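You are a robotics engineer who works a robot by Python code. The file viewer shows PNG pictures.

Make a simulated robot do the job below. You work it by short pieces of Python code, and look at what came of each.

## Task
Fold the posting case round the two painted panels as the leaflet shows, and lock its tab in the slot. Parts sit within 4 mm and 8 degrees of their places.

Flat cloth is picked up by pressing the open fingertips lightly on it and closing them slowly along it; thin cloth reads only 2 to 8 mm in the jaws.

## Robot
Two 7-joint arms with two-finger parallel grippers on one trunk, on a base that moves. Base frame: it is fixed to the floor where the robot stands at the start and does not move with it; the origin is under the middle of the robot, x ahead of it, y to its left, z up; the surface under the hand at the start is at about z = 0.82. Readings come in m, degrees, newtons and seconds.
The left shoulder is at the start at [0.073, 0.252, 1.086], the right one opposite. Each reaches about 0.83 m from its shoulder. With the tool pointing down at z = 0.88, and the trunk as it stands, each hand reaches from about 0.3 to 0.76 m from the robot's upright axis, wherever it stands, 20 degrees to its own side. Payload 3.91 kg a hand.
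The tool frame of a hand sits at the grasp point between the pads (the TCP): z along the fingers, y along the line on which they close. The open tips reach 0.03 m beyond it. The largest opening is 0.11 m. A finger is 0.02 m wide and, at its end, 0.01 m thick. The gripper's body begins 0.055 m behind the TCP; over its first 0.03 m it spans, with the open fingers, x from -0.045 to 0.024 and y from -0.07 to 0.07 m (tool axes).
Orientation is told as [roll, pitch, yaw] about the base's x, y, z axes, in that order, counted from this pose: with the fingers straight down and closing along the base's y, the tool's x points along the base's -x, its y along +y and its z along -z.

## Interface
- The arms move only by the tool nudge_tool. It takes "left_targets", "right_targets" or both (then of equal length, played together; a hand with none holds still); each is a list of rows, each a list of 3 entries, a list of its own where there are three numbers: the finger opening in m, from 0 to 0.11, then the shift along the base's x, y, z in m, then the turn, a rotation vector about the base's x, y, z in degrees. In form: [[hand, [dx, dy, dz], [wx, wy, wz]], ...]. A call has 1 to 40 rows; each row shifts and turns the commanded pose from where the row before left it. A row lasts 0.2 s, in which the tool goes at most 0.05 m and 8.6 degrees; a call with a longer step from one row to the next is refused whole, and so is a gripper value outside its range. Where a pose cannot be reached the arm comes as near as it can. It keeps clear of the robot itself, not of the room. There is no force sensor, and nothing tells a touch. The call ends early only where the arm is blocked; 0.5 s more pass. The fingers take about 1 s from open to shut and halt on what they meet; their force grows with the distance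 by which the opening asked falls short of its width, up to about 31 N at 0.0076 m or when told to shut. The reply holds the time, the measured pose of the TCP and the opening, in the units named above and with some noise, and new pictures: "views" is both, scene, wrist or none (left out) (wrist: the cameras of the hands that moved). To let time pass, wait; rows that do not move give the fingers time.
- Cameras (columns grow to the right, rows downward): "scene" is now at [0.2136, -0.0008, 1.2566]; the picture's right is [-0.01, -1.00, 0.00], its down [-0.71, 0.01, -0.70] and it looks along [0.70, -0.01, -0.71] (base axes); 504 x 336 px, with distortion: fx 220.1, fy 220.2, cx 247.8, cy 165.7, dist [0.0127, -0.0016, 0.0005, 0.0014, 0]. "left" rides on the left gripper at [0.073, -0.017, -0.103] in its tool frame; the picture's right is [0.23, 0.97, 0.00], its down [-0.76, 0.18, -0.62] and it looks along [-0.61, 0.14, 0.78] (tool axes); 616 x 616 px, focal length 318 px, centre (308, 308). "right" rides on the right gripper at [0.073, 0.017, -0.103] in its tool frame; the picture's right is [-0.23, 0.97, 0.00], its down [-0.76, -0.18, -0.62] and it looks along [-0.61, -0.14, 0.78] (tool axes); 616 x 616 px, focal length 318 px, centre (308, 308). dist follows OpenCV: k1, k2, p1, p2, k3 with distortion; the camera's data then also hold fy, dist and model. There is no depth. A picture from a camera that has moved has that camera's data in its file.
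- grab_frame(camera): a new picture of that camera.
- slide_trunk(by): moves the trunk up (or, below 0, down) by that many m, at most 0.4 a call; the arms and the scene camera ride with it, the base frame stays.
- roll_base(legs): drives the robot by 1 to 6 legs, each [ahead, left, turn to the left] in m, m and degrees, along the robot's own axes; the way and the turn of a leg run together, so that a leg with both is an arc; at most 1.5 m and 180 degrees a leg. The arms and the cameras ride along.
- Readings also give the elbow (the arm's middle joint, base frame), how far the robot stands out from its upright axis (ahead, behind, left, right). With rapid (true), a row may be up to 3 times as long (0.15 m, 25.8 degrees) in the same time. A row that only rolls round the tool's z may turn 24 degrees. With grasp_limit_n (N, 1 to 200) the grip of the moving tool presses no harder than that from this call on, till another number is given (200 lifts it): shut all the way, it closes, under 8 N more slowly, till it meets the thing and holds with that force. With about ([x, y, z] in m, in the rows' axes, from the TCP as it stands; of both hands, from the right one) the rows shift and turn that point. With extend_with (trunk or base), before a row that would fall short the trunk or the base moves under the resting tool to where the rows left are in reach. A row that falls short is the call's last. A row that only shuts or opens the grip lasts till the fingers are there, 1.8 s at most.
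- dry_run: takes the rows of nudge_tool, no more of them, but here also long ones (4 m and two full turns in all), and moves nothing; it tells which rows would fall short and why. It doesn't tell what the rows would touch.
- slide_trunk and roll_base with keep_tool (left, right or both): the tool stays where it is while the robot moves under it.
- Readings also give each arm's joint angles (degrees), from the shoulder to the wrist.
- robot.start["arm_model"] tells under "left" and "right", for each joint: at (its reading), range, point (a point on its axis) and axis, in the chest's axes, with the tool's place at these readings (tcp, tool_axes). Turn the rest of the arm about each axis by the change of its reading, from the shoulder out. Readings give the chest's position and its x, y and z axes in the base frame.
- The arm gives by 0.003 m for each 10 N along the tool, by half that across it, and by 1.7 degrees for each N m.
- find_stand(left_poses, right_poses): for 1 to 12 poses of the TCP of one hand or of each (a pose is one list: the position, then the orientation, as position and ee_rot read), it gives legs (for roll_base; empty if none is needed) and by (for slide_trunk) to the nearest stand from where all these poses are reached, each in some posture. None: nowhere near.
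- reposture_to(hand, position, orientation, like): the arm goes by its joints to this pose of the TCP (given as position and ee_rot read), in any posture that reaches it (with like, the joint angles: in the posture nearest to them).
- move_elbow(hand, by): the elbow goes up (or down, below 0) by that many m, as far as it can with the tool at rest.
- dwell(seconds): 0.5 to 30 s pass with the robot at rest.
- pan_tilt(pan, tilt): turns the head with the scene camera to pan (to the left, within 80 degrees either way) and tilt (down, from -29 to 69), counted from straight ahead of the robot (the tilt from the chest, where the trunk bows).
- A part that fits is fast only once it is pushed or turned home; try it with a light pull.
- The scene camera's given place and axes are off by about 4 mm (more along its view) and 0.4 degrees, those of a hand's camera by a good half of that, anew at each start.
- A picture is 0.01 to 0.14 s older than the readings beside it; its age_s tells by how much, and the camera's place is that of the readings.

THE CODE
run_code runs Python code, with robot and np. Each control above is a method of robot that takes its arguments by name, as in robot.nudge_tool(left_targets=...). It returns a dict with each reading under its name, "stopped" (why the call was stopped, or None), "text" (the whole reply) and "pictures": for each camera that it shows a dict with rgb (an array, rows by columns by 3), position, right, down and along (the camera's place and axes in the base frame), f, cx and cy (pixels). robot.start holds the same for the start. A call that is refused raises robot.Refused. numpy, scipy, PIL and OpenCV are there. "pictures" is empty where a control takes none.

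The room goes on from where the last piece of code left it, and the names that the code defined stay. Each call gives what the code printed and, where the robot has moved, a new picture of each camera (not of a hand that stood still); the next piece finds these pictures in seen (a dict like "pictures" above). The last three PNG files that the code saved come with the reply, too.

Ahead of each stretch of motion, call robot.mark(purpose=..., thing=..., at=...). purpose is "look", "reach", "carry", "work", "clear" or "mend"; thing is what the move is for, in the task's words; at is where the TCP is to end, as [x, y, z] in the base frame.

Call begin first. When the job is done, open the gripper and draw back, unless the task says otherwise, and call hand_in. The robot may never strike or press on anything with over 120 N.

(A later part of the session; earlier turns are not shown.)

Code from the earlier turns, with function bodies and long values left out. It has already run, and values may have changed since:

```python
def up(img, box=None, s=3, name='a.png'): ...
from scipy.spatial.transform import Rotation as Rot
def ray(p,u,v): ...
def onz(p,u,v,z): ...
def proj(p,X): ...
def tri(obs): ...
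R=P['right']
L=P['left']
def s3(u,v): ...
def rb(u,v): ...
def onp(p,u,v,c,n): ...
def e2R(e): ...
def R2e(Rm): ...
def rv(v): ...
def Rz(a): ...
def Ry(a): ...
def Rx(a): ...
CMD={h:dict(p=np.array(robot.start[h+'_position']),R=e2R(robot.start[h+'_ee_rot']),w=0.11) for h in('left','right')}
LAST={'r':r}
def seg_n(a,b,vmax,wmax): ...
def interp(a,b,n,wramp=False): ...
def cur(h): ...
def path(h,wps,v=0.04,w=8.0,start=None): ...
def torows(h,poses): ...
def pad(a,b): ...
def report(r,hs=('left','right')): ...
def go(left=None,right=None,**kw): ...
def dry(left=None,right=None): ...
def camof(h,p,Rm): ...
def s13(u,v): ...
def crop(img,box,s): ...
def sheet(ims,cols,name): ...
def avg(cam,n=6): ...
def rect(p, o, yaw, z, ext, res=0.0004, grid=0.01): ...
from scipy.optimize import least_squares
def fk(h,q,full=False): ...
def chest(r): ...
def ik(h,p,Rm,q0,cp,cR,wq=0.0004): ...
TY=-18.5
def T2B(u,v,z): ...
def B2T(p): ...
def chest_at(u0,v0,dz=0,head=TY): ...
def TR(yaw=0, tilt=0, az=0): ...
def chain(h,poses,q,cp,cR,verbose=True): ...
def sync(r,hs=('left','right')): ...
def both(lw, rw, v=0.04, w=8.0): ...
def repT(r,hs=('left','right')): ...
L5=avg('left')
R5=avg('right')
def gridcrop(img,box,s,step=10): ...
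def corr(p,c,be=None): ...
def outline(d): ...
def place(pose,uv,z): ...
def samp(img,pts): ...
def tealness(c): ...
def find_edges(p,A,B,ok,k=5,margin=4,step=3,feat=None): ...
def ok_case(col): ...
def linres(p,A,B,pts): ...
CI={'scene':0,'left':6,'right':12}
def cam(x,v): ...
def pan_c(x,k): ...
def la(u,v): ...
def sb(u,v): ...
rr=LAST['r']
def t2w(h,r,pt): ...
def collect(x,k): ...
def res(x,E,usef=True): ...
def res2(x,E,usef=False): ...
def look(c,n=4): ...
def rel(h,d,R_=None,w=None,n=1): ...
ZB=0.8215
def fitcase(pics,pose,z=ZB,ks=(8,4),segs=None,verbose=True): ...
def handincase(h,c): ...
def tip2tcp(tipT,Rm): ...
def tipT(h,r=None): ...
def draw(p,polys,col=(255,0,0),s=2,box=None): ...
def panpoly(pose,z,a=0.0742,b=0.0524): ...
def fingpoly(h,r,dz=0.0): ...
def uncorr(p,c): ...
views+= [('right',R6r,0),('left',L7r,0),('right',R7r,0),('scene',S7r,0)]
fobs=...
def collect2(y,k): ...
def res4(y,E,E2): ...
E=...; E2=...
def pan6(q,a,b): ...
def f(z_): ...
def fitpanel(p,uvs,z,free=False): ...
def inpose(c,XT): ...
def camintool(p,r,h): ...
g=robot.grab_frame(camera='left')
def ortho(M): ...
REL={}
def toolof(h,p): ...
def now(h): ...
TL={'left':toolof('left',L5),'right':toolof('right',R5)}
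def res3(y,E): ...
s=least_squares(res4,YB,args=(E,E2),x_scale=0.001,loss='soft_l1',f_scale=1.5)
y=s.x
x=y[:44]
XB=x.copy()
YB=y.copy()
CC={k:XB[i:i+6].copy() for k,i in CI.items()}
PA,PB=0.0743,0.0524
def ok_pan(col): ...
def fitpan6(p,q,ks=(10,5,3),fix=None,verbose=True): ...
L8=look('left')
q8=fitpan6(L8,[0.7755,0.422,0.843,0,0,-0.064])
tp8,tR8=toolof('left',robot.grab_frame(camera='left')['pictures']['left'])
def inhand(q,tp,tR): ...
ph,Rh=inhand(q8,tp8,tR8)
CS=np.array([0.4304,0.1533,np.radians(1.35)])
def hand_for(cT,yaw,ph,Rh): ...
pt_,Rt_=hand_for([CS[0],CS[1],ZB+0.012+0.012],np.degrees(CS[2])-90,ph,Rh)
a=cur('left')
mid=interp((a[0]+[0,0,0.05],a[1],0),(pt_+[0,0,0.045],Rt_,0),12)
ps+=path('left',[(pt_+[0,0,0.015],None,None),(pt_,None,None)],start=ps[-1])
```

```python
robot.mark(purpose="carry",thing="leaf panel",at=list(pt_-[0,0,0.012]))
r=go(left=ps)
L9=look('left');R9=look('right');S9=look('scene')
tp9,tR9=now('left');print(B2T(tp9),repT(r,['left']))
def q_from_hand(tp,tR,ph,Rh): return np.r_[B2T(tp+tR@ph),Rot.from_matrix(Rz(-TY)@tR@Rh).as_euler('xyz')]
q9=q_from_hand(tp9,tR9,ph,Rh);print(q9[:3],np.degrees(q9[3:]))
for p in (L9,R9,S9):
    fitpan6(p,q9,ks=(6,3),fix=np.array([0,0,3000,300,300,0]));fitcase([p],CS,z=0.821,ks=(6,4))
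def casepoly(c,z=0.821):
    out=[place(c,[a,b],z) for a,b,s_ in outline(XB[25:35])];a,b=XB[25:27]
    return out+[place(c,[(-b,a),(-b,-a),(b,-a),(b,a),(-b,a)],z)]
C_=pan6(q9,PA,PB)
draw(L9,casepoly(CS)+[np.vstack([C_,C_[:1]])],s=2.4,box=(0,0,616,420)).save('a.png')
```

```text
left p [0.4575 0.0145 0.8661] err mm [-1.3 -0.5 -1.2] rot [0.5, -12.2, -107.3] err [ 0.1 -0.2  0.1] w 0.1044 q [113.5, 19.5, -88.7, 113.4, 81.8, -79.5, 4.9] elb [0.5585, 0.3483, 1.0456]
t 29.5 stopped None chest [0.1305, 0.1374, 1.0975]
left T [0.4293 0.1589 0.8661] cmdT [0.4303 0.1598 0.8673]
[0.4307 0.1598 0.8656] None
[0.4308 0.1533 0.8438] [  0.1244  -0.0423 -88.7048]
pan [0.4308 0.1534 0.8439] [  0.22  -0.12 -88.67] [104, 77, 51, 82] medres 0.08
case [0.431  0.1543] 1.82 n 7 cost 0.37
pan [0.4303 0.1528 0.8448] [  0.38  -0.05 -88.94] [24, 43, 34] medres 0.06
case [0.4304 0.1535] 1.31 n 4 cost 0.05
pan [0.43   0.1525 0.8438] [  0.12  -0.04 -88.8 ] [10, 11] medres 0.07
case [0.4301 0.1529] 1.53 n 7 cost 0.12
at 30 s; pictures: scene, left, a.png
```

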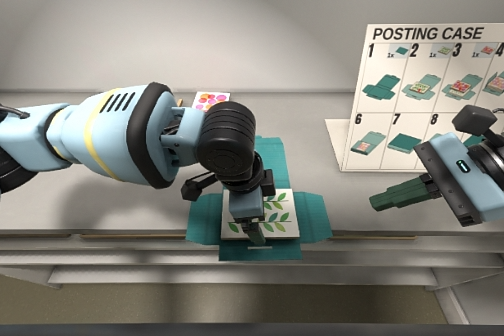

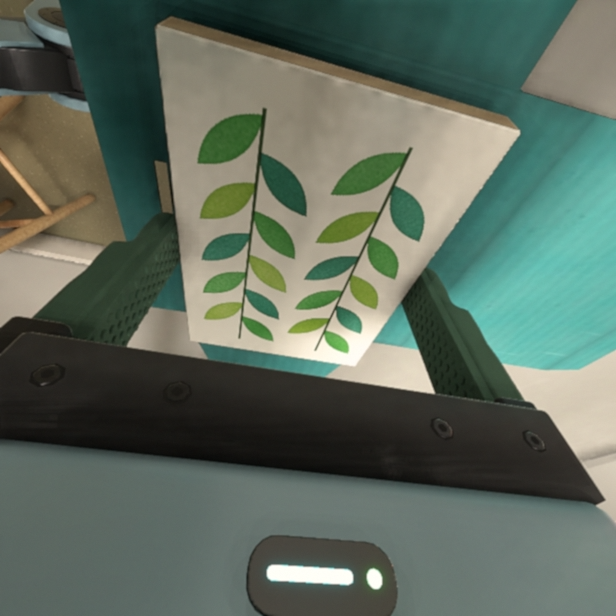

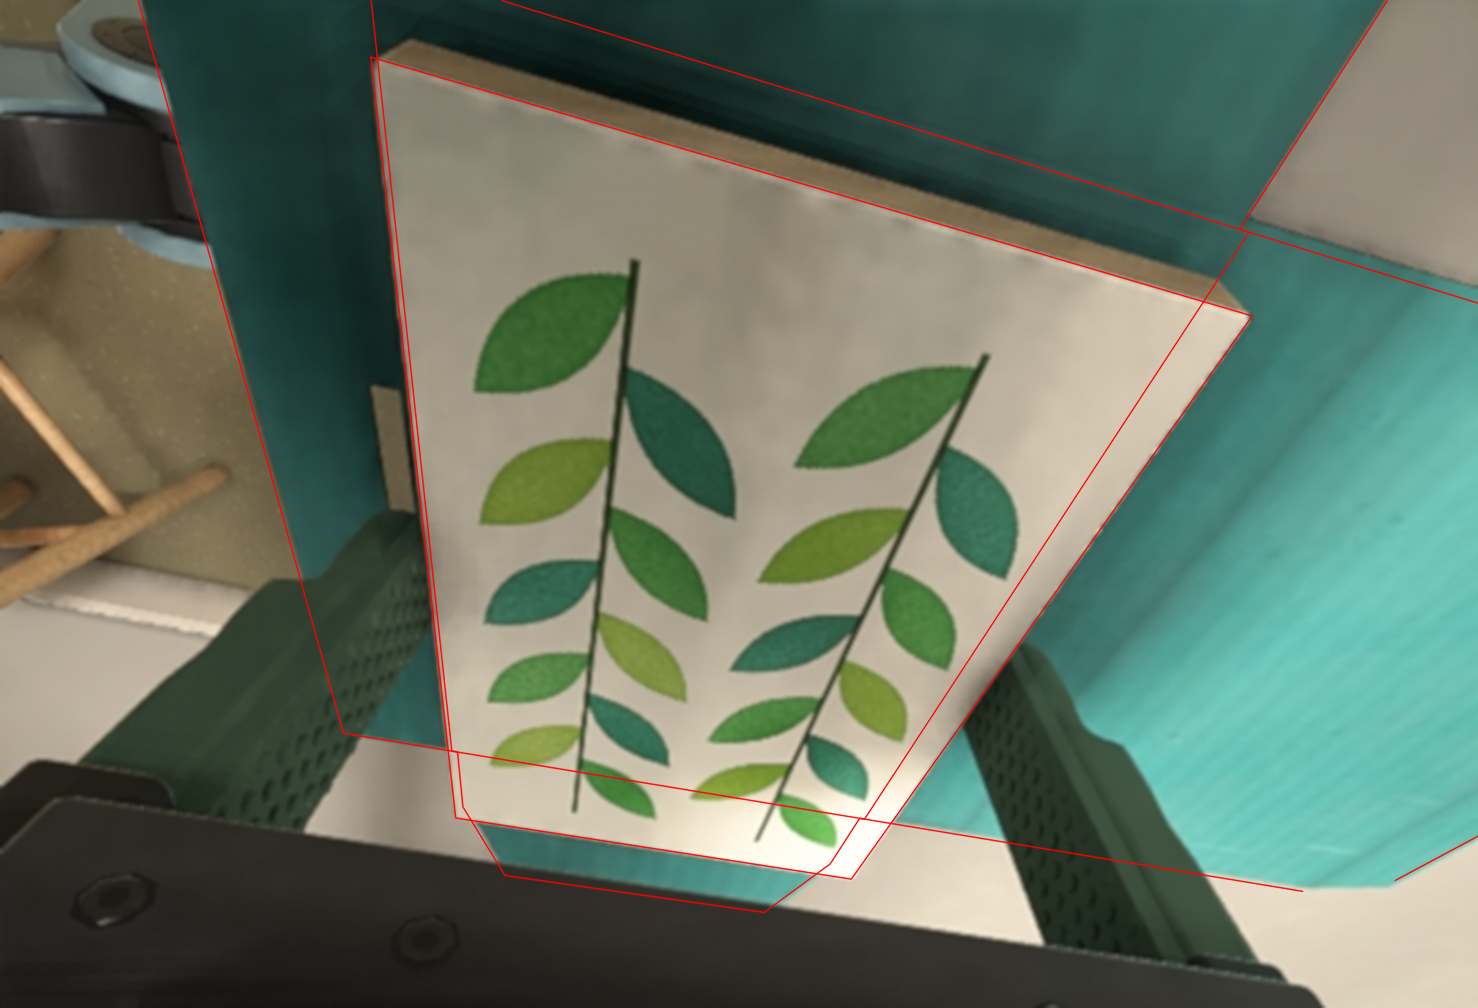

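```python
r=go(left=rel('left',[0.0001,0.0006,-0.0115],n=3))
L10=look('left');tp,tR=now('left');q10=q_from_hand(tp,tR,ph,Rh);print(q10[:3])
fitpan6(L10,q10,ks=(6,3),fix=np.array([0,0,3000,300,300,0]));fitcase([L10],CS,z=0.821,ks=(6,4))
R10=look('right');fitpan6(R10,q10,ks=(6,3),fix=np.array([0,0,3000,300,300,0]));fitcase([R10],CS,z=0.821,ks=(6,4))
up(R10['rgb'],(200,0,480,260),4.5,'a.png')
```

```text
left p [0.4587 0.0153 0.855 ] err mm [-0.4 -0.2 -0.8] rot [0.5, -12.2, -107.3] err [ 0.1 -0.2  0.1] w 0.1044 q [112.4, 19.7, -89.6, 113.3, 80.5, -78.8, 4.7] elb [0.5548, 0.348, 1.0422]
t 30.5 stopped None chest [0.1306, 0.1374, 1.0975]
[0.4301 0.1536 0.8331]
pan [0.4301 0.1536 0.8332] [  0.16   0.02 -88.69] [66, 72, 51, 81] medres 0.08
case [0.4303 0.1536] 1.67 n 7 cost 0.33
pan [0.4306 0.1539 0.834 ] [  0.26   0.09 -88.93] [30, 41, 36] medres 0.1
case [0.4305 0.1535] 1.32 n 4 cost 0.06
at 31 s; pictures: scene, left, a.png
```

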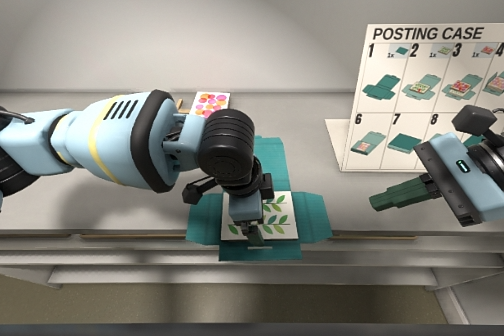

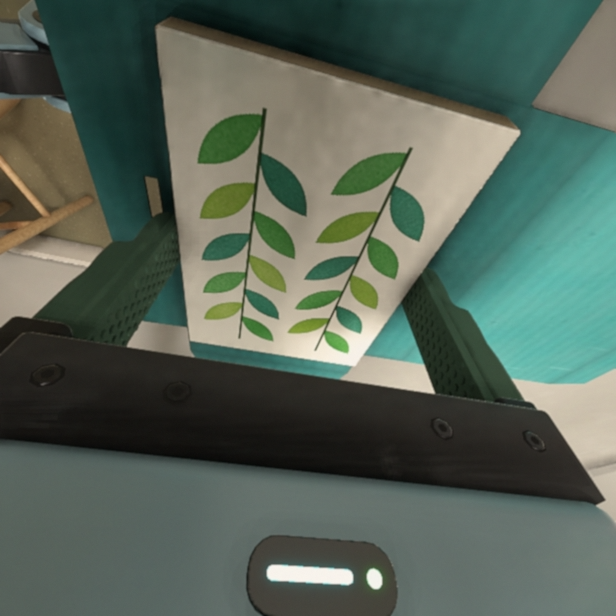

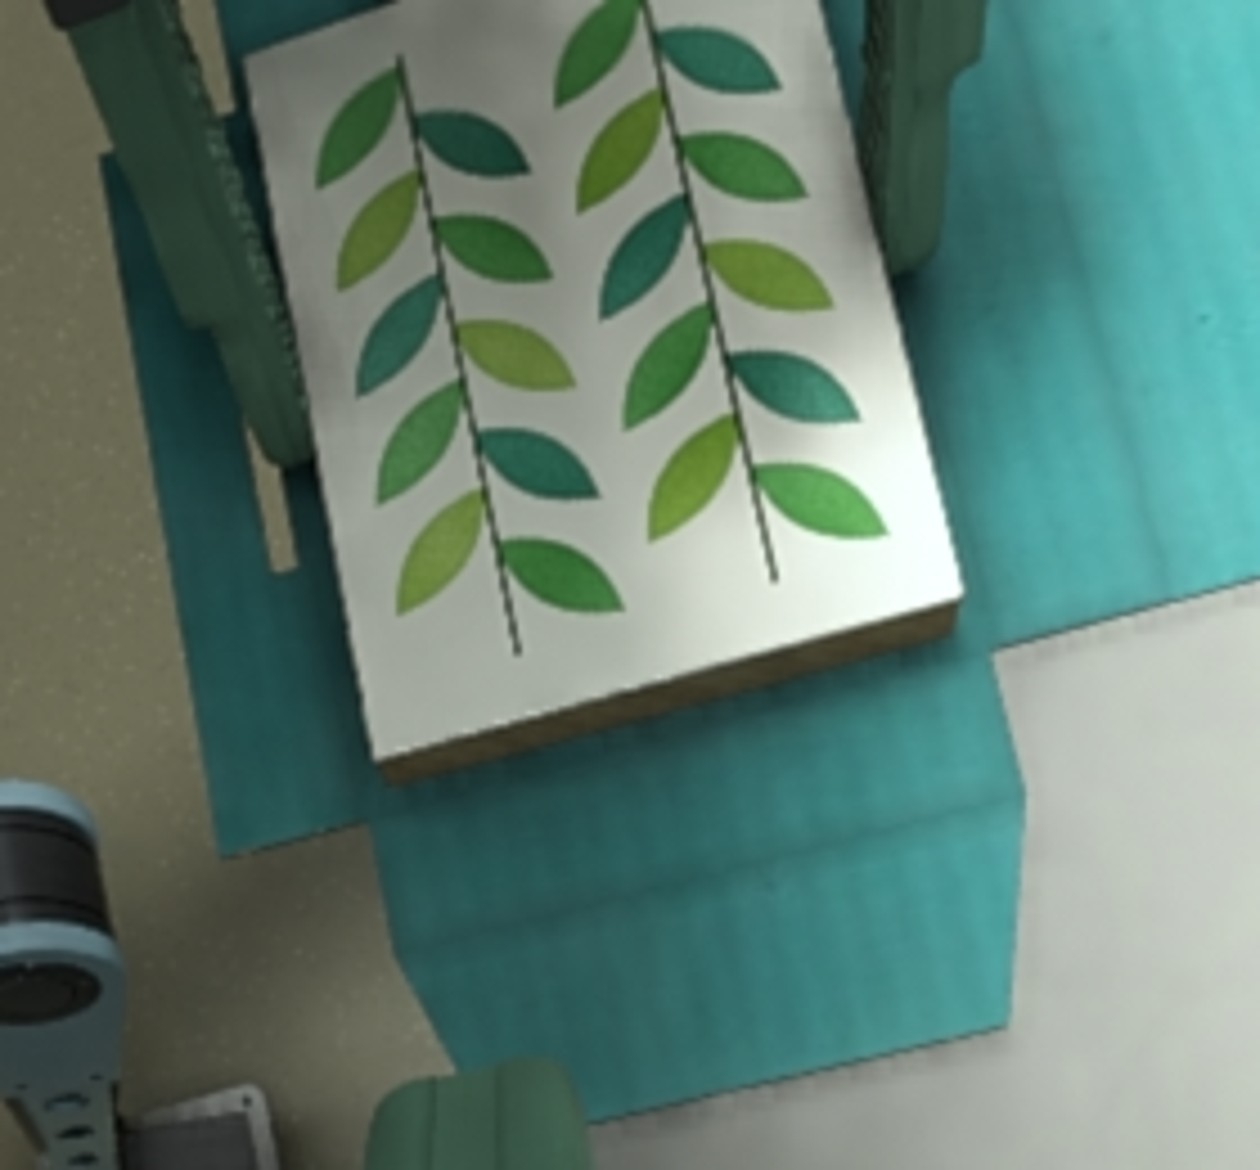

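```python
PD=XB[38:41].copy();yd=np.degrees(PD[2]);RgD=TR(yd,12,yd)
robot.mark(purpose="clear",thing="leaf panel",at=list(CMD['left']['p']+[0,0,0.03]))
a=cur('left')
r=go(left=rel('left',[0,0,0],w=0.11)+path('left',[(a[0]+[0,0,0.012],None,0.11),(a[0]+[0,0,0.032],None,0.11)]))
robot.mark(purpose="reach",thing="dot panel",at=list(tip2tcp([PD[0],PD[1],0.835],RgD)))
ps=path('left',[(tip2tcp([PD[0]-0.005,PD[1],0.88],RgD),RgD,0.11),(tip2tcp([PD[0],PD[1],0.853],RgD),RgD,0.11,0.014)])
r=go(left=ps)
L11=look('left');S11=look('scene');R11=look('right')
q11=fitpan6(L11,[PD[0],PD[1],0.843,0,0,PD[2]],ks=(12,6,3),fix=np.array([0,0,300,300,300,0]))
tp,tR=now('left');c_=np.array([q11[0],q11[1],q11[5]]);print('tip in panel',inpose(c_,B2T(tp+0.03*tR[:,2])),R2e(tR)[2]-TY)
for p in (R11,S11): fitpan6(p,q10,ks=(6,3),fix=np.array([0,0,3000,300,300,0]));fitcase([p],CS,z=0.821,ks=(6,4))
C_=pan6(q11,PA,PB);draw(L11,[np.vstack([C_,C_[:1]])],s=2.4,box=(0,0,616,420)).save('a.png')
```

```text
left p [0.4594 0.0158 0.8877] err mm [ 0.3  0.3 -0.1] rot [0.5, -12.2, -107.3] err [ 0.1 -0.2  0.1] w 0.1102 q [115.1, 19.6, -87.4, 113.7, 84.2, -80.6, 5.0] elb [0.5601, 0.3481, 1.0598]
t 31.8 stopped None chest [0.1299, 0.1367, 1.0998]
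left p [0.8153 0.0323 0.8828] err mm [ 0.7 -0.6  0.5] rot [0.1, -11.6, -22.5] err [ 0.2  0.3 -0.1] w 0.1102 q [117.8, -3.8, -82.9, 17.4, 78.7, -78.3, 17.2] elb [0.5209, 0.219, 1.0727]
t 35.0 stopped None chest [0.1297, 0.1368, 1.0976]
pan [0.7667 0.2891 0.8443] [-0.08  0.14 -3.86] [110, 98, 49, 81] medres 0.15
tip in panel [0.002  0.0008 0.853 ] -4.087286555457155
pan [0.4305 0.154  0.8335] [  0.23  -0.18 -88.92] [5, 48, 40, 42] medres 0.1
case [0.4303 0.1535] 1.34 n 4 cost 0.07
pan [0.4302 0.1533 0.833 ] [  0.08   0.1  -88.83] [11, 21, 11, 18] medres 0.11
case [0.4301 0.1531] 1.47 n 12 cost 0.23
at 35 s; pictures: scene, left, a.png
```

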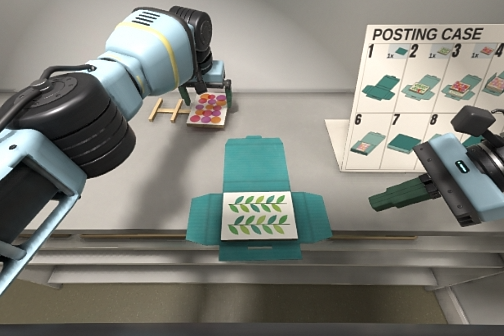

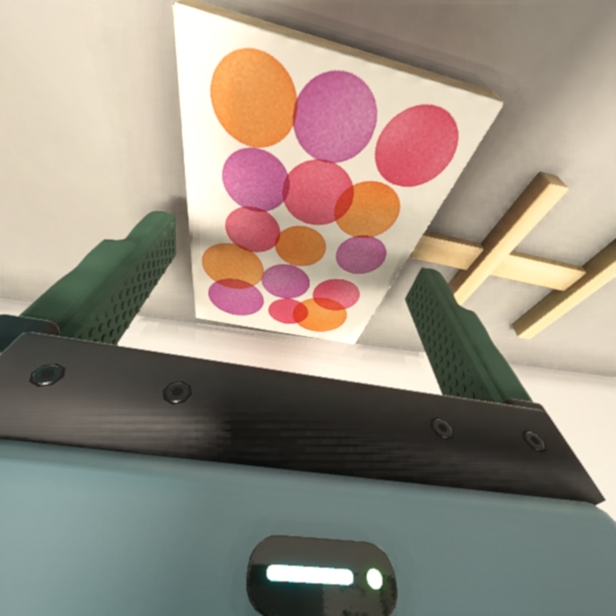

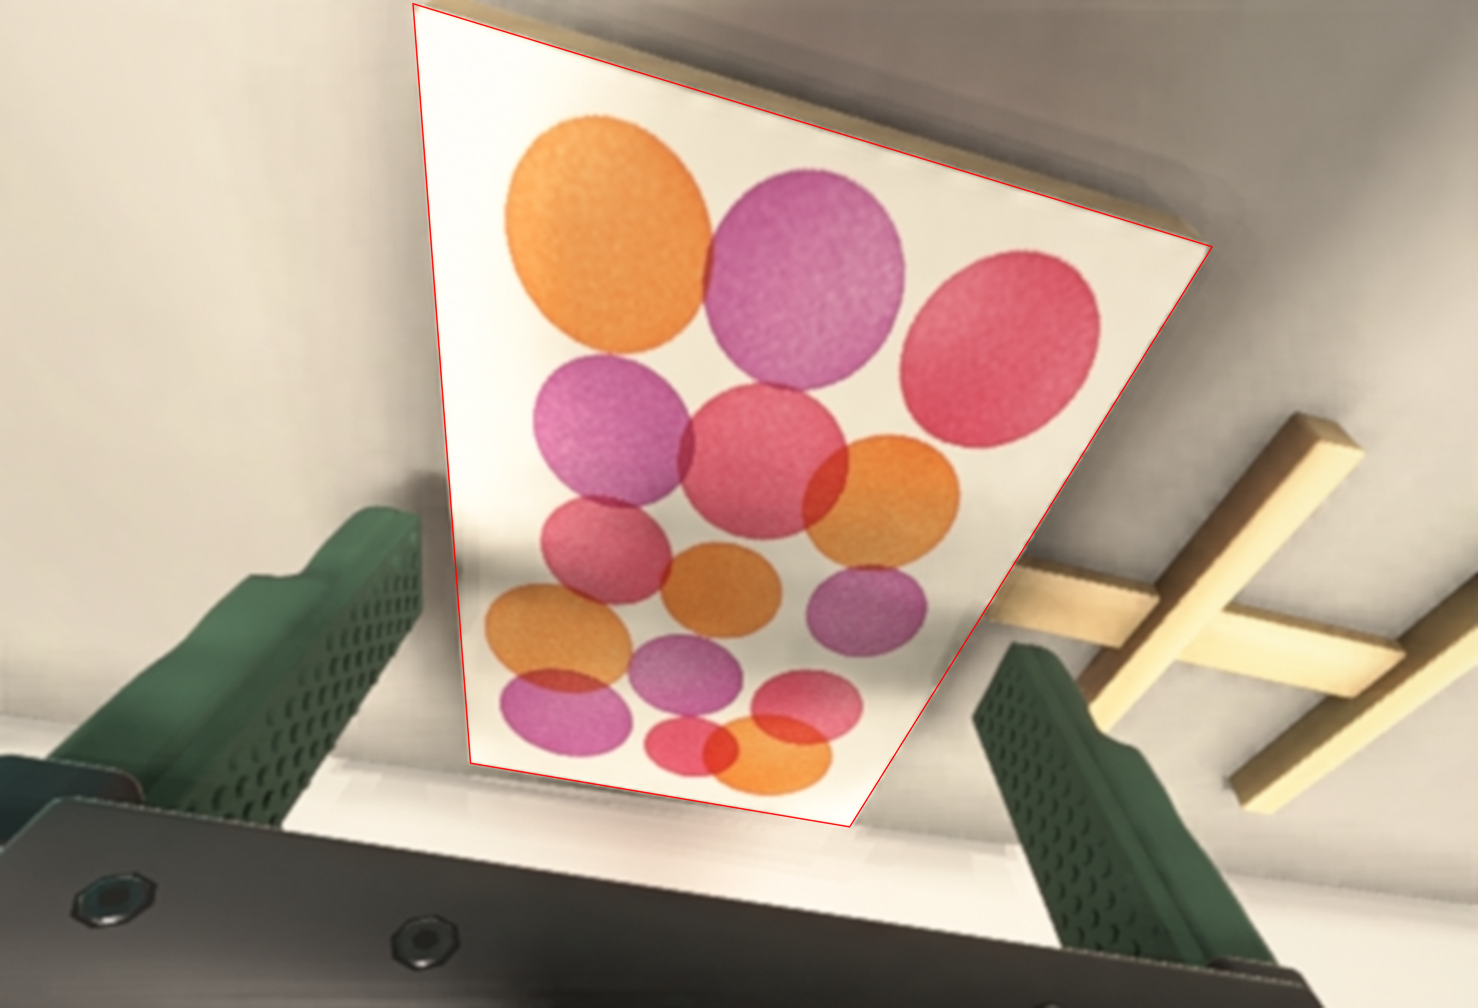

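```python
r=go(left=rel('left',[-0.001,-0.0008,-0.0172],n=3))
r=go(left=rel('left',[0,0,0],w=0.09),grasp_limit_n=20)
L12=look('left');q12=fitpan6(L12,q11,ks=(10,5,3))
tp,tR=now('left');ph,Rh=inhand(q12,tp,tR);print(ph)
pt_,Rt_=hand_for([CS[0],CS[1]+0.0003,0.8333+0.012+0.011],np.degrees(CS[2])-90,ph,Rh)
a=cur('left')
mid=interp((a[0]+Rz(TY)@np.array([-0.02,0,0.045]),a[1],0),(pt_+[0,0,0.035],Rt_,0),11)
ps=path('left',[(a[0]+[0,0,0.012],None,None),(a[0]+Rz(TY)@np.array([-0.008,0,0.035]),None,None)])+[(m[0],m[1],a[2]) for m in mid]
ps+=path('left',[(pt_+[0,0,0.012],None,None),(pt_,None,None)],start=ps[-1])
dry(left=ps)
```

```text
left p [0.8144 0.0316 0.8648] err mm [ 1.  -0.9 -0.3] rot [0.2, -11.8, -22.6] err [ 0.3  0.1 -0.2] w 0.1102 q [116.3, -4.5, -82.7, 15.9, 78.0, -76.7, 16.6] elb [0.5197, 0.218, 1.0653]
t 36.0 stopped None chest [0.1296, 0.1367, 1.0976]
left p [0.8145 0.0318 0.8649] err mm [ 1.1 -0.7 -0.2] rot [0.2, -11.8, -22.6] err [ 0.3  0.1 -0.2] w 0.1045 q [116.3, -4.5, -82.7, 16.0, 78.0, -76.7, 16.6] elb [0.5197, 0.218, 1.0653]
t 36.7 stopped None chest [0.1297, 0.1369, 1.0976]
pan [0.7671 0.2886 0.8444] [ 0.19  0.08 -3.82] [125, 96, 51, 79] medres 0.15
[ 0.     -0.0002  0.0216]
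every row is in reach
at 37 s; pictures: scene, left
```

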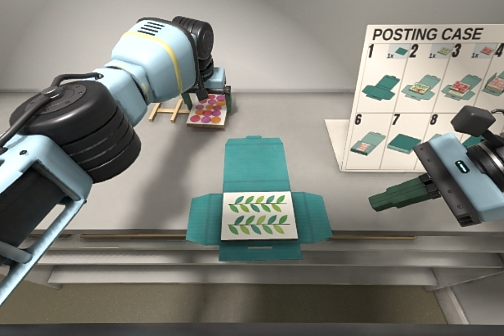

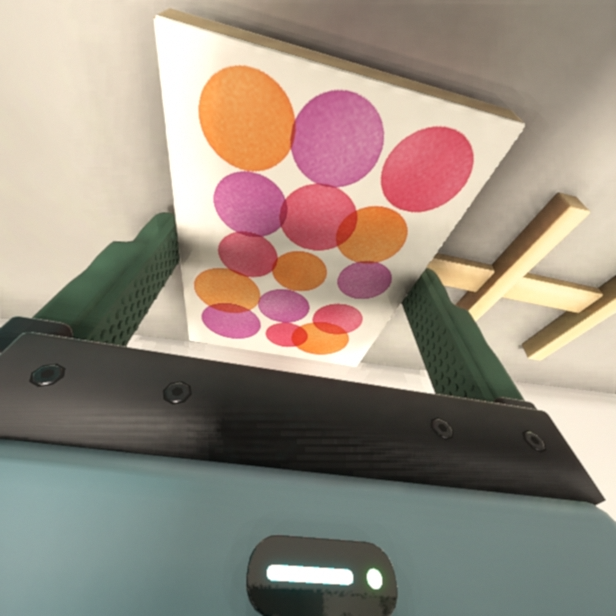

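```python
robot.mark(purpose="carry",thing="dot panel",at=list(pt_-[0,0,0.011]))
r=go(left=ps)
L13=look('left');R13=look('right');S13=look('scene')
tp,tR=now('left');q13=q_from_hand(tp,tR,ph,Rh);print(q13[:3],np.degrees(q13[3:]))
for p in (L13,R13,S13):
    fitpan6(p,q13,ks=(5,3),fix=np.array([0,0,3000,300,300,0]));fitcase([p],CS,z=0.821,ks=(6,4))
C_=pan6(q13,PA,PB);C2=pan6([0.4304,0.1537,0.8333,0,0,np.radians(-88.8)],PA,PB)
draw(R13,casepoly(CS)+[np.vstack([C_,C_[:1]]),np.vstack([C2,C2[:1]])],s=4.5,box=(200,0,480,260)).save('a.png')
```

```text
left p [0.4591 0.0122 0.8774] err mm [ 0.6 -1.  -0. ] rot [-0.1, -11.7, -107.3] err [ 0.1 -0.   0.1] w 0.1046 q [114.0, 18.9, -88.0, 112.5, 83.4, -80.5, 4.4] elb [0.5556, 0.3459, 1.0532]
t 40.3 stopped None chest [0.1306, 0.1378, 1.0995]
[0.4301 0.153  0.8551] [ -0.1227  -0.0106 -88.7017]
pan [0.4301 0.1531 0.8553] [ -0.12  -0.06 -88.68] [123, 97, 51, 88] medres 0.08
case [0.4301 0.153 ] 1.91 n 6 cost 0.56
pan [0.4307 0.1534 0.8561] [  0.02  -0.04 -88.95] [26, 45, 28] medres 0.1
case [0.4305 0.1535] 1.31 n 4 cost 0.06
pan [0.1636 0.1489 0.8551] [ -0.15  -0.01 -89.23] [6, 9] medres 0.09
case [0.4303 0.1531] 1.55 n 8 cost 0.11
at 40 s; pictures: scene, left, a.png
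```

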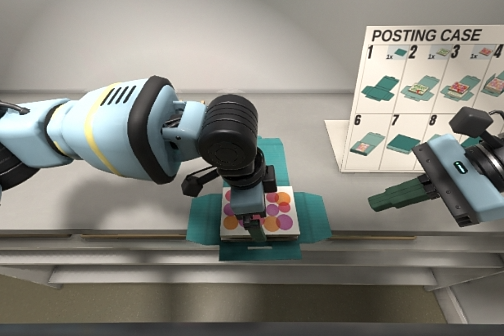

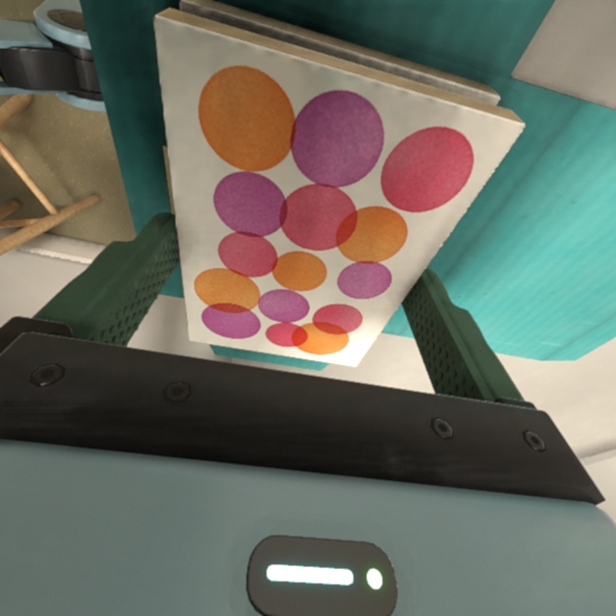

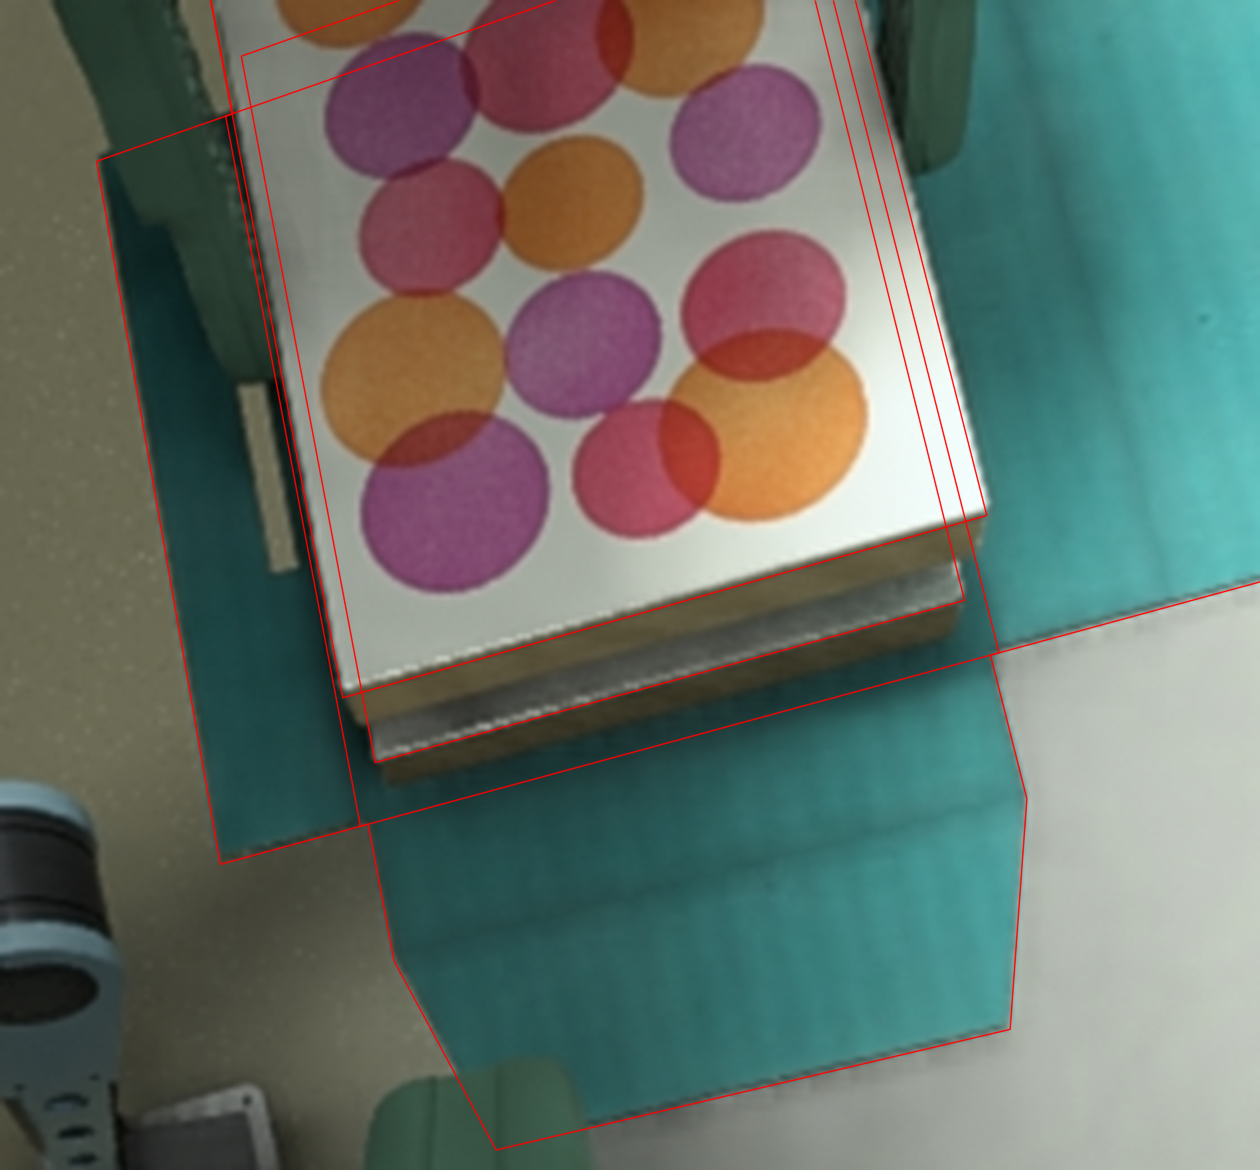

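```python
r=go(left=rel('left',[0,0.0003,-0.011],n=3))
tp,tR=now('left');q14=q_from_hand(tp,tR,ph,Rh);print(q14[:3])
robot.mark(purpose="clear",thing="dot panel",at=list(CMD['left']['p']+[0,0,0.035]))
a=cur('left')
r=go(left=rel('left',[0,0,0],w=0.11)+path('left',[(a[0]+[0,0,0.012],None,0.11),(a[0]+[0,0,0.035],None,0.11)]))
L14=look('left');R14=look('right');S14=look('scene')
for p in (L14,R14):
    fitpan6(p,q14,ks=(5,3),fix=np.array([0,0,300,300,300,0]));fitcase([p],CS,z=0.821,ks=(6,4))
up(S14['rgb'],(170,120,350,280),7,'a.png')
```

```text
left p [0.4594 0.0136 0.8668] err mm [0.8 0.1 0.4] rot [0.0, -11.8, -107.4] err [ 0.  -0.1  0. ] w 0.1046 q [112.9, 19.1, -88.8, 112.6, 82.0, -79.8, 4.3] elb [0.5547, 0.3458, 1.0472]
t 41.1 stopped None chest [0.1306, 0.138, 1.0995]
[0.4315 0.1544 0.8448]
left p [0.4579 0.0147 0.9016] err mm [-0.7  1.2  0.2] rot [0.2, -11.7, -107.4] err [ 0.1 -0.3  0. ] w 0.1098 q [115.8, 19.1, -85.6, 113.2, 86.0, -82.7, 4.9] elb [0.559, 0.3461, 1.0668]
t 42.4 stopped None chest [0.1307, 0.1379, 1.0995]
pan [0.4306 0.1544 0.8459] [  0.06   0.15 -88.65] [88, 94, 46, 86] medres 0.08
case [0.4307 0.1528] 1.8 n 8 cost 2.2
pan [0.431  0.1549 0.8458] [  0.16  -0.05 -88.86] [38, 43, 38] medres 0.08
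case [0.4305 0.1536] 1.32 n 4 cost 0.05
at 42 s; pictures: scene, left, a.png
```

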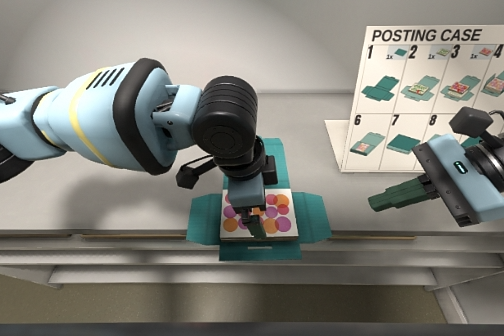

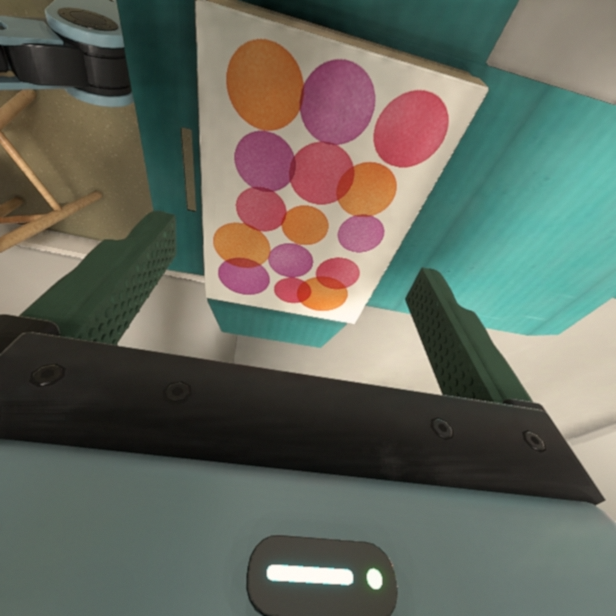

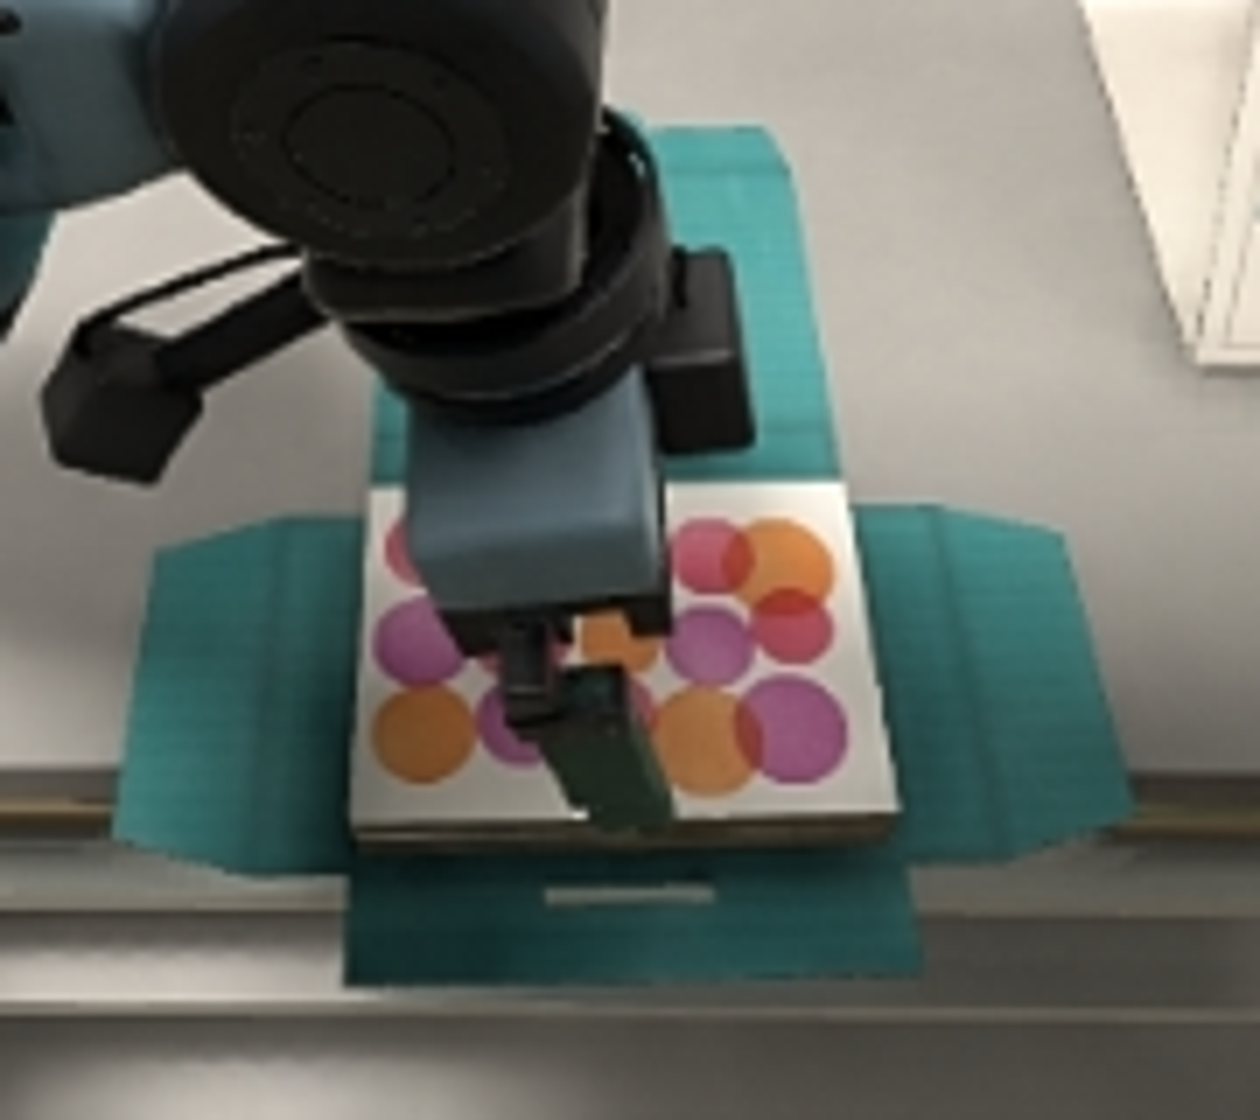

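```python
g=robot.grab_frame(camera='right')['pictures']['right'];tp,tR=toolof('right',g);Rc=corr(g,CC['right'])
gridcrop(R14['rgb'],(230,220,380,385),6.5).save('a.png')
def totool(uv,x0=0.008): return tR.T@(onp(Rc,*uv,tp+tR[:,0]*x0,tR[:,0])-tp)
im=R14['rgb'].astype(float);m=(im[...,1]>im[...,0]*1.2)&(im[...,1]>im[...,2]*1.08)
for v in range(238,362,6):
    xs=np.where(m[v,240:365])[0]+240
    if len(xs): print(v,xs.min(),xs.max(),(totool((xs.min()-.5,v))[1:]*1000).round(1),(totool((xs.max()+.5,v))[1:]*1000).round(1))
```

```text
238 301 326 [-2.1 34.3] [ 9.9 28.7]
244 285 328 [-9.7 31.6] [10.5 22.7]
250 282 330 [-10.8  26.3] [11.  17.2]
256 281 330 [-10.9  21. ] [10.7 12.2]
262 280 332 [-11.   15.9] [11.3  7.3]
268 280 338 [-10.6  10.9] [13.2  2.1]
274 280 340 [-10.3   6.3] [13.6 -2.3]
280 268 341 [-15.    3.6] [13.7 -6.2]
286 266 342 [-15.4  -0.5] [ 13.7 -10. ]
292 265 343 [-15.4  -4.4] [ 13.7 -13.6]
298 264 345 [-15.4  -8.2] [ 14.1 -17.1]
304 264 346 [-14.9 -11.9] [ 14.1 -20.3]
310 263 347 [-14.9 -15.3] [ 14.1 -23.4]
316 262 347 [-14.9 -18.5] [ 13.8 -26.3]
322 259 348 [-15.6 -21.4] [ 13.9 -29.1]
328 258 349 [-15.6 -24.4] [ 13.9 -31.8]
334 257 349 [-15.5 -27.3] [ 13.6 -34.3]
340 256 350 [-15.5 -30. ] [ 13.7 -36.8]
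346 255 352 [-15.5 -32.6] [ 14.  -39.2]
352 254 350 [-15.5 -35.1] [ 13.2 -41.3]
358 252 314 [-15.7 -37.5] [  3.1 -41.4]
at 42 s; pictures: a.png
```

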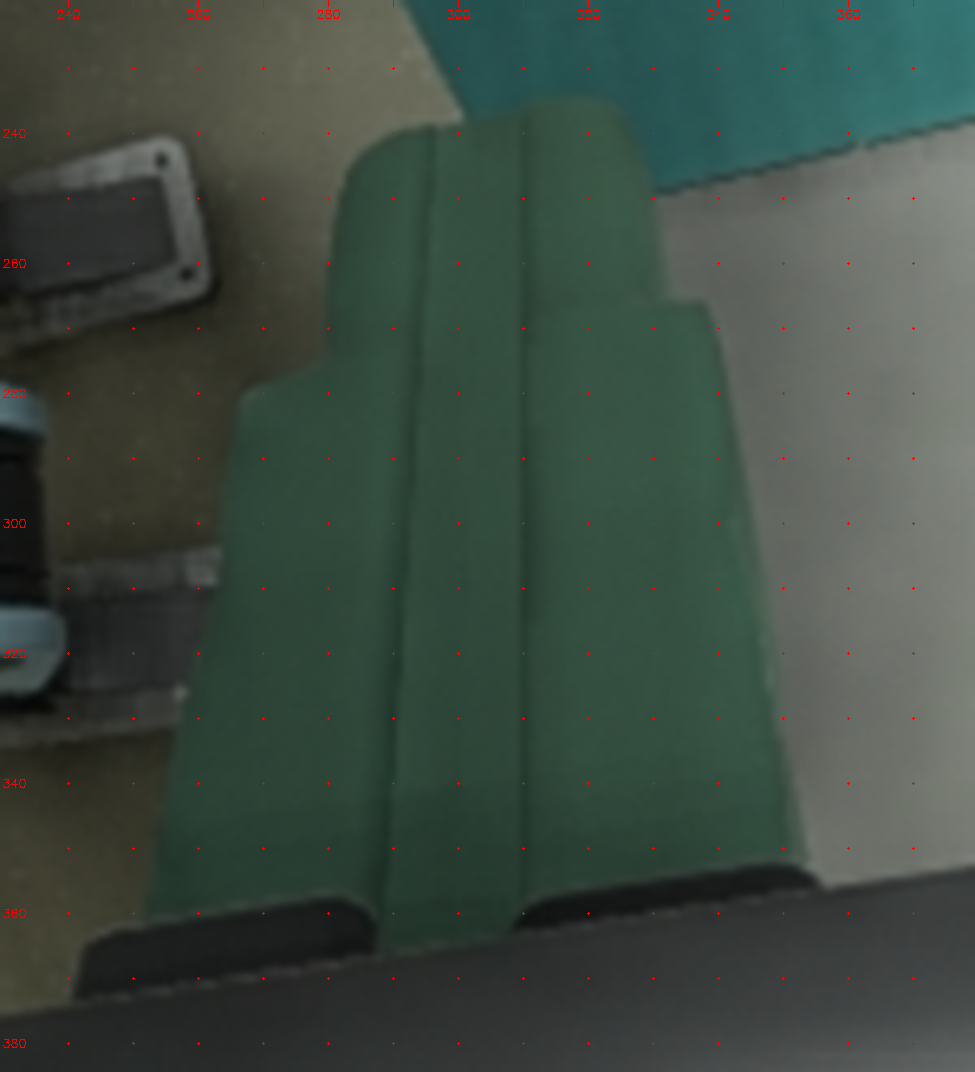

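```python
CS=np.array([0.4304,0.1534,np.radians(1.4)])
def C2B(c,u,v,z): return place(c,[(u,v)],z)[0]
def sideR(h,tilt,c=None,d=10):
    yc=np.degrees((CS if c is None else c)[2])
    return TR(yc-90+d,tilt,yc-90+d) if h=='left' else TR(yc-90-d,tilt,yc+90-d)
EOFF={'left':np.array([-0.01,0,0.03]),'right':np.array([0.01,0,0.03])};SG={'left':1,'right':-1}
BIAS={'left':np.zeros(3),'right':np.zeros(3)}
def Epose(h,u,s,z,tilt=45,d=10,c=None):
    c=CS if c is None else c
    Rm=sideR(h,tilt,c,d);return (C2B(c,u,SG[h]*s,z)-Rm@EOFF[h]-BIAS[h],Rm,0.0)
def Enow(h,c=None):
    tp,tR=now(h);e=inpose(CS if c is None else c,B2T(tp+tR@EOFF[h]))
    r=LAST['r'];e2=inpose(CS if c is None else c,B2T(t2w(h,r,EOFF[h])));return e,e2
a=cur('left');b=Epose('left',-0.0462,0.156,0.845)
pl=path('left',[(a[0]+0.55*(b[0]-a[0])*[1,1,0]+[0,0,0.0],interp((a[0],a[1],0),b,2)[0][1],0.0),b+(0.03,)])
pr=path('right',[Epose('right',-0.0462,0.156,0.845)+(0.018,)])
pl,pr=pad(pl,pr)
pl+=path('left',[Epose('left',-0.0462,0.153,0.826)+(0.01,)],start=pl[-1]);pr+=path('right',[Epose('right',-0.0462,0.153,0.826)+(0.01,)],start=pr[-1])
print(len(pl));dry(pl,pr)
```

```text
9
every row is in reach
at 42 s; pictures: scene
```

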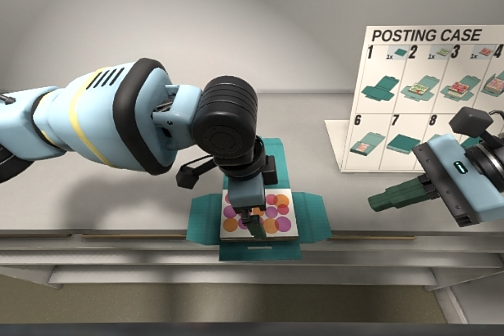

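```python
robot.mark(purpose="reach",thing="side walls of the posting case",at=list(Epose('left',-0.0462,0.138,0.8115)[0]))
r=go(pl[:-2],pr[:-2])
for h in('left','right'): print(h,Enow(h))
L15=look('left');R15=look('right');S15=look('scene')
up(S15['rgb'],(130,150,390,280),5.5,'a.png')
```

```text
left p [0.463  0.1987 0.8607] err mm [ 1.  -1.   1.6] rot [0.4, -45.0, -97.4] err [-0.  -0.3 -0. ] w 0.056 q [91.6, 74.1, -80.5, 140.7, 83.4, -40.8, -18.4] elb [0.4253, 0.6335, 1.0342]
right p [ 0.3531 -0.1531  0.8603] err mm [-0.8 -1.3  1.2] rot [-0.3, 45.2, -117.3] err [0.3 0.1 0. ] w 0.0 q [87.2, 80.2, -75.2, 136.1, -80.5, 42.2, -38.2] elb [0.0343, -0.4397, 1.0445]
t 44.3 stopped None chest [0.131, 0.1372, 1.0982]
left (array([-0.0458,  0.156 ,  0.8457]), array([-0.0449,  0.1554,  0.8466]))
right (array([-0.0476, -0.156 ,  0.8442]), array([-0.0466, -0.1574,  0.8463]))
at 46 s; pictures: scene, right, left, a.png
```

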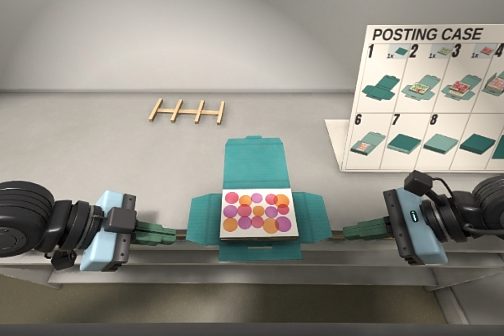

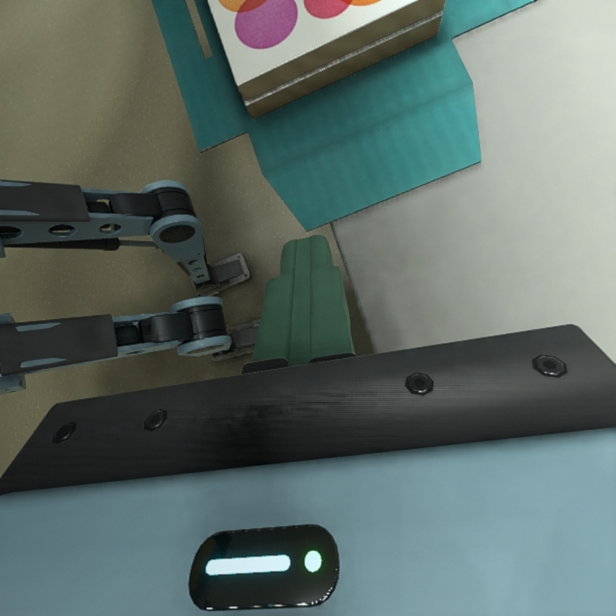

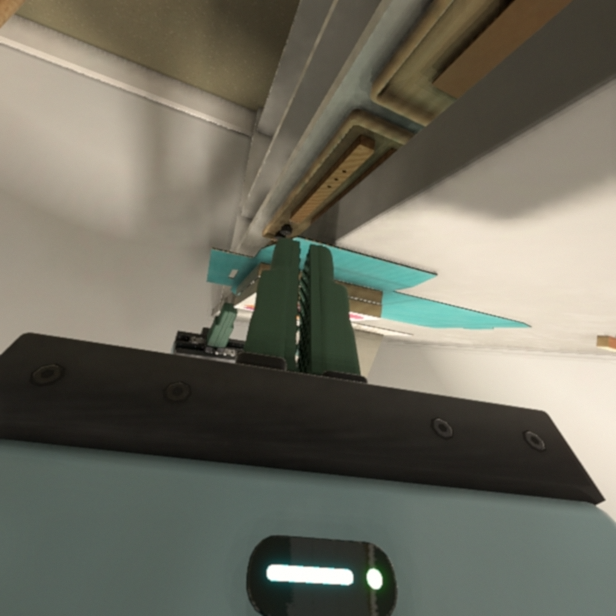

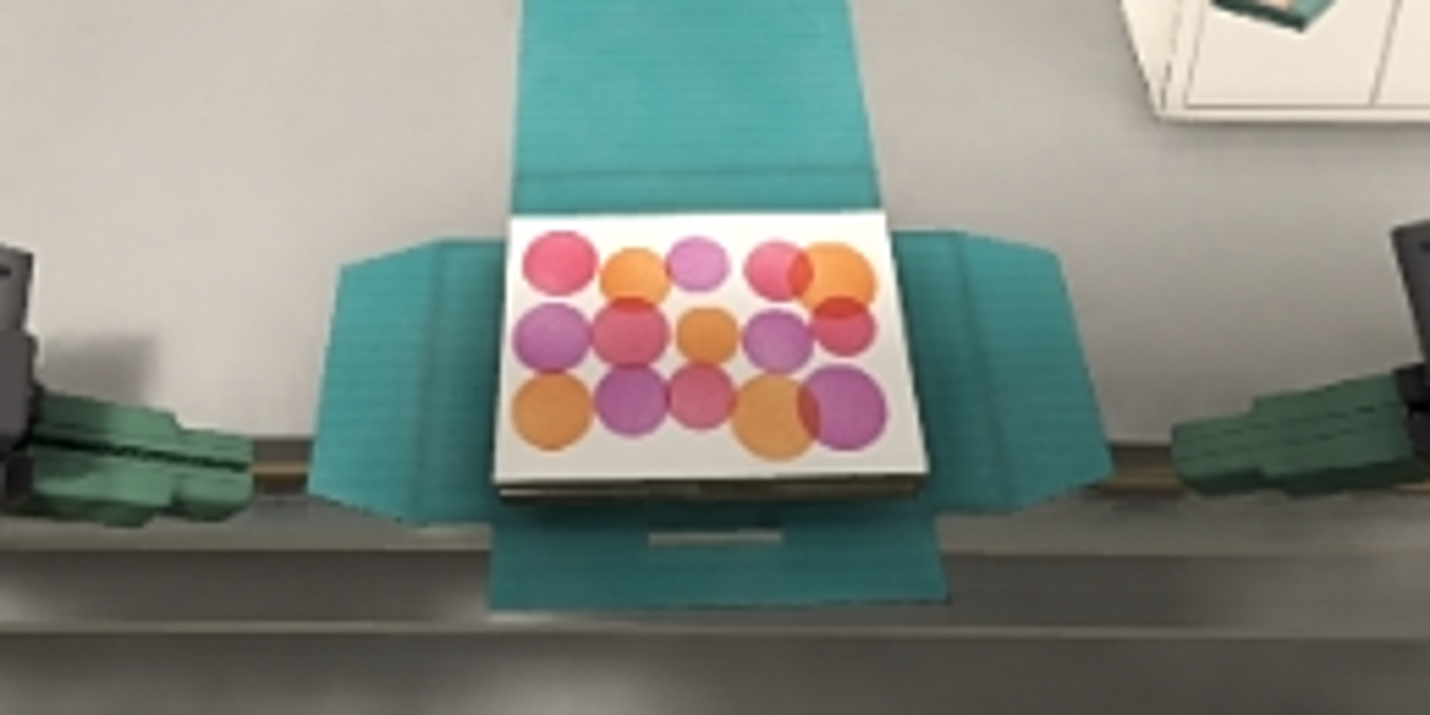

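```python
print([B2T(onz(R15,*uv,0.82)) for uv in[(332,228),(350,282)]])
HS,HZ,LT=0.0779,0.821,0.0676
def Earc(th,d=0.010):
    t=np.radians(th);return HS+LT*np.cos(t)-d*0.7071,HZ+LT*np.sin(t)-d*0.7071-0.001
def sidepath(wps,v=0.012):
    out={}
    for h in('left','right'):
        ps=[];a=cur(h)
        for w_ in wps:
            b=Epose(h,*w_[:-1]);ps+=interp(a,b,w_[-1]);a=b
        out[h]=ps
    return out['left'],out['right']
U0=-0.0455
wps=[(U0,0.153,0.828,45,2),(U0,0.150,0.8125,45,2),(U0,0.139,0.8112,45,2)]+[(U0,*Earc(t),45,1) for t in(4,9,14,19,25)]
robot.mark(purpose="work",thing="side walls of the posting case",at=list(Epose('left',-0.035,0.080,0.842)[0]))
r=go(*sidepath(wps),grasp_limit_n=200)
for h in('left','right'): print(h,Enow(h))
L16=look('left');R16=look('right');S16=look('scene')
up(S16['rgb'],(130,150,390,280),5.5,'a.png')
```

```text
[array([0.4005, 0.0047, 0.82  ]), array([ 0.4001, -0.0255,  0.82  ])]
left p [0.4571 0.1761 0.8542] err mm [ 1.4 -0.5 -1.4] rot [0.4, -45.0, -97.3] err [-0.  -0.3  0.1] w 0.0003 q [91.9, 69.0, -81.9, 140.6, 76.7, -41.5, -11.0] elb [0.4433, 0.615, 1.0222]
right p [ 0.3617 -0.131   0.8552] err mm [ 0.1 -1.8 -0.4] rot [-0.3, 45.1, -117.4] err [ 0.2  0.1 -0.1] w 0.0 q [88.9, 76.0, -77.7, 136.9, -87.1, 41.7, -30.7] elb [0.0582, -0.437, 1.0388]
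t 48.7 stopped None chest [0.1298, 0.1381, 1.0996]
left (array([-0.0441,  0.1317,  0.8407]), array([-0.0439,  0.132 ,  0.8401]))
right (array([-0.0446, -0.133 ,  0.8398]), array([-0.0449, -0.1338,  0.8411]))
at 49 s; pictures: scene, right, left, a.png
```

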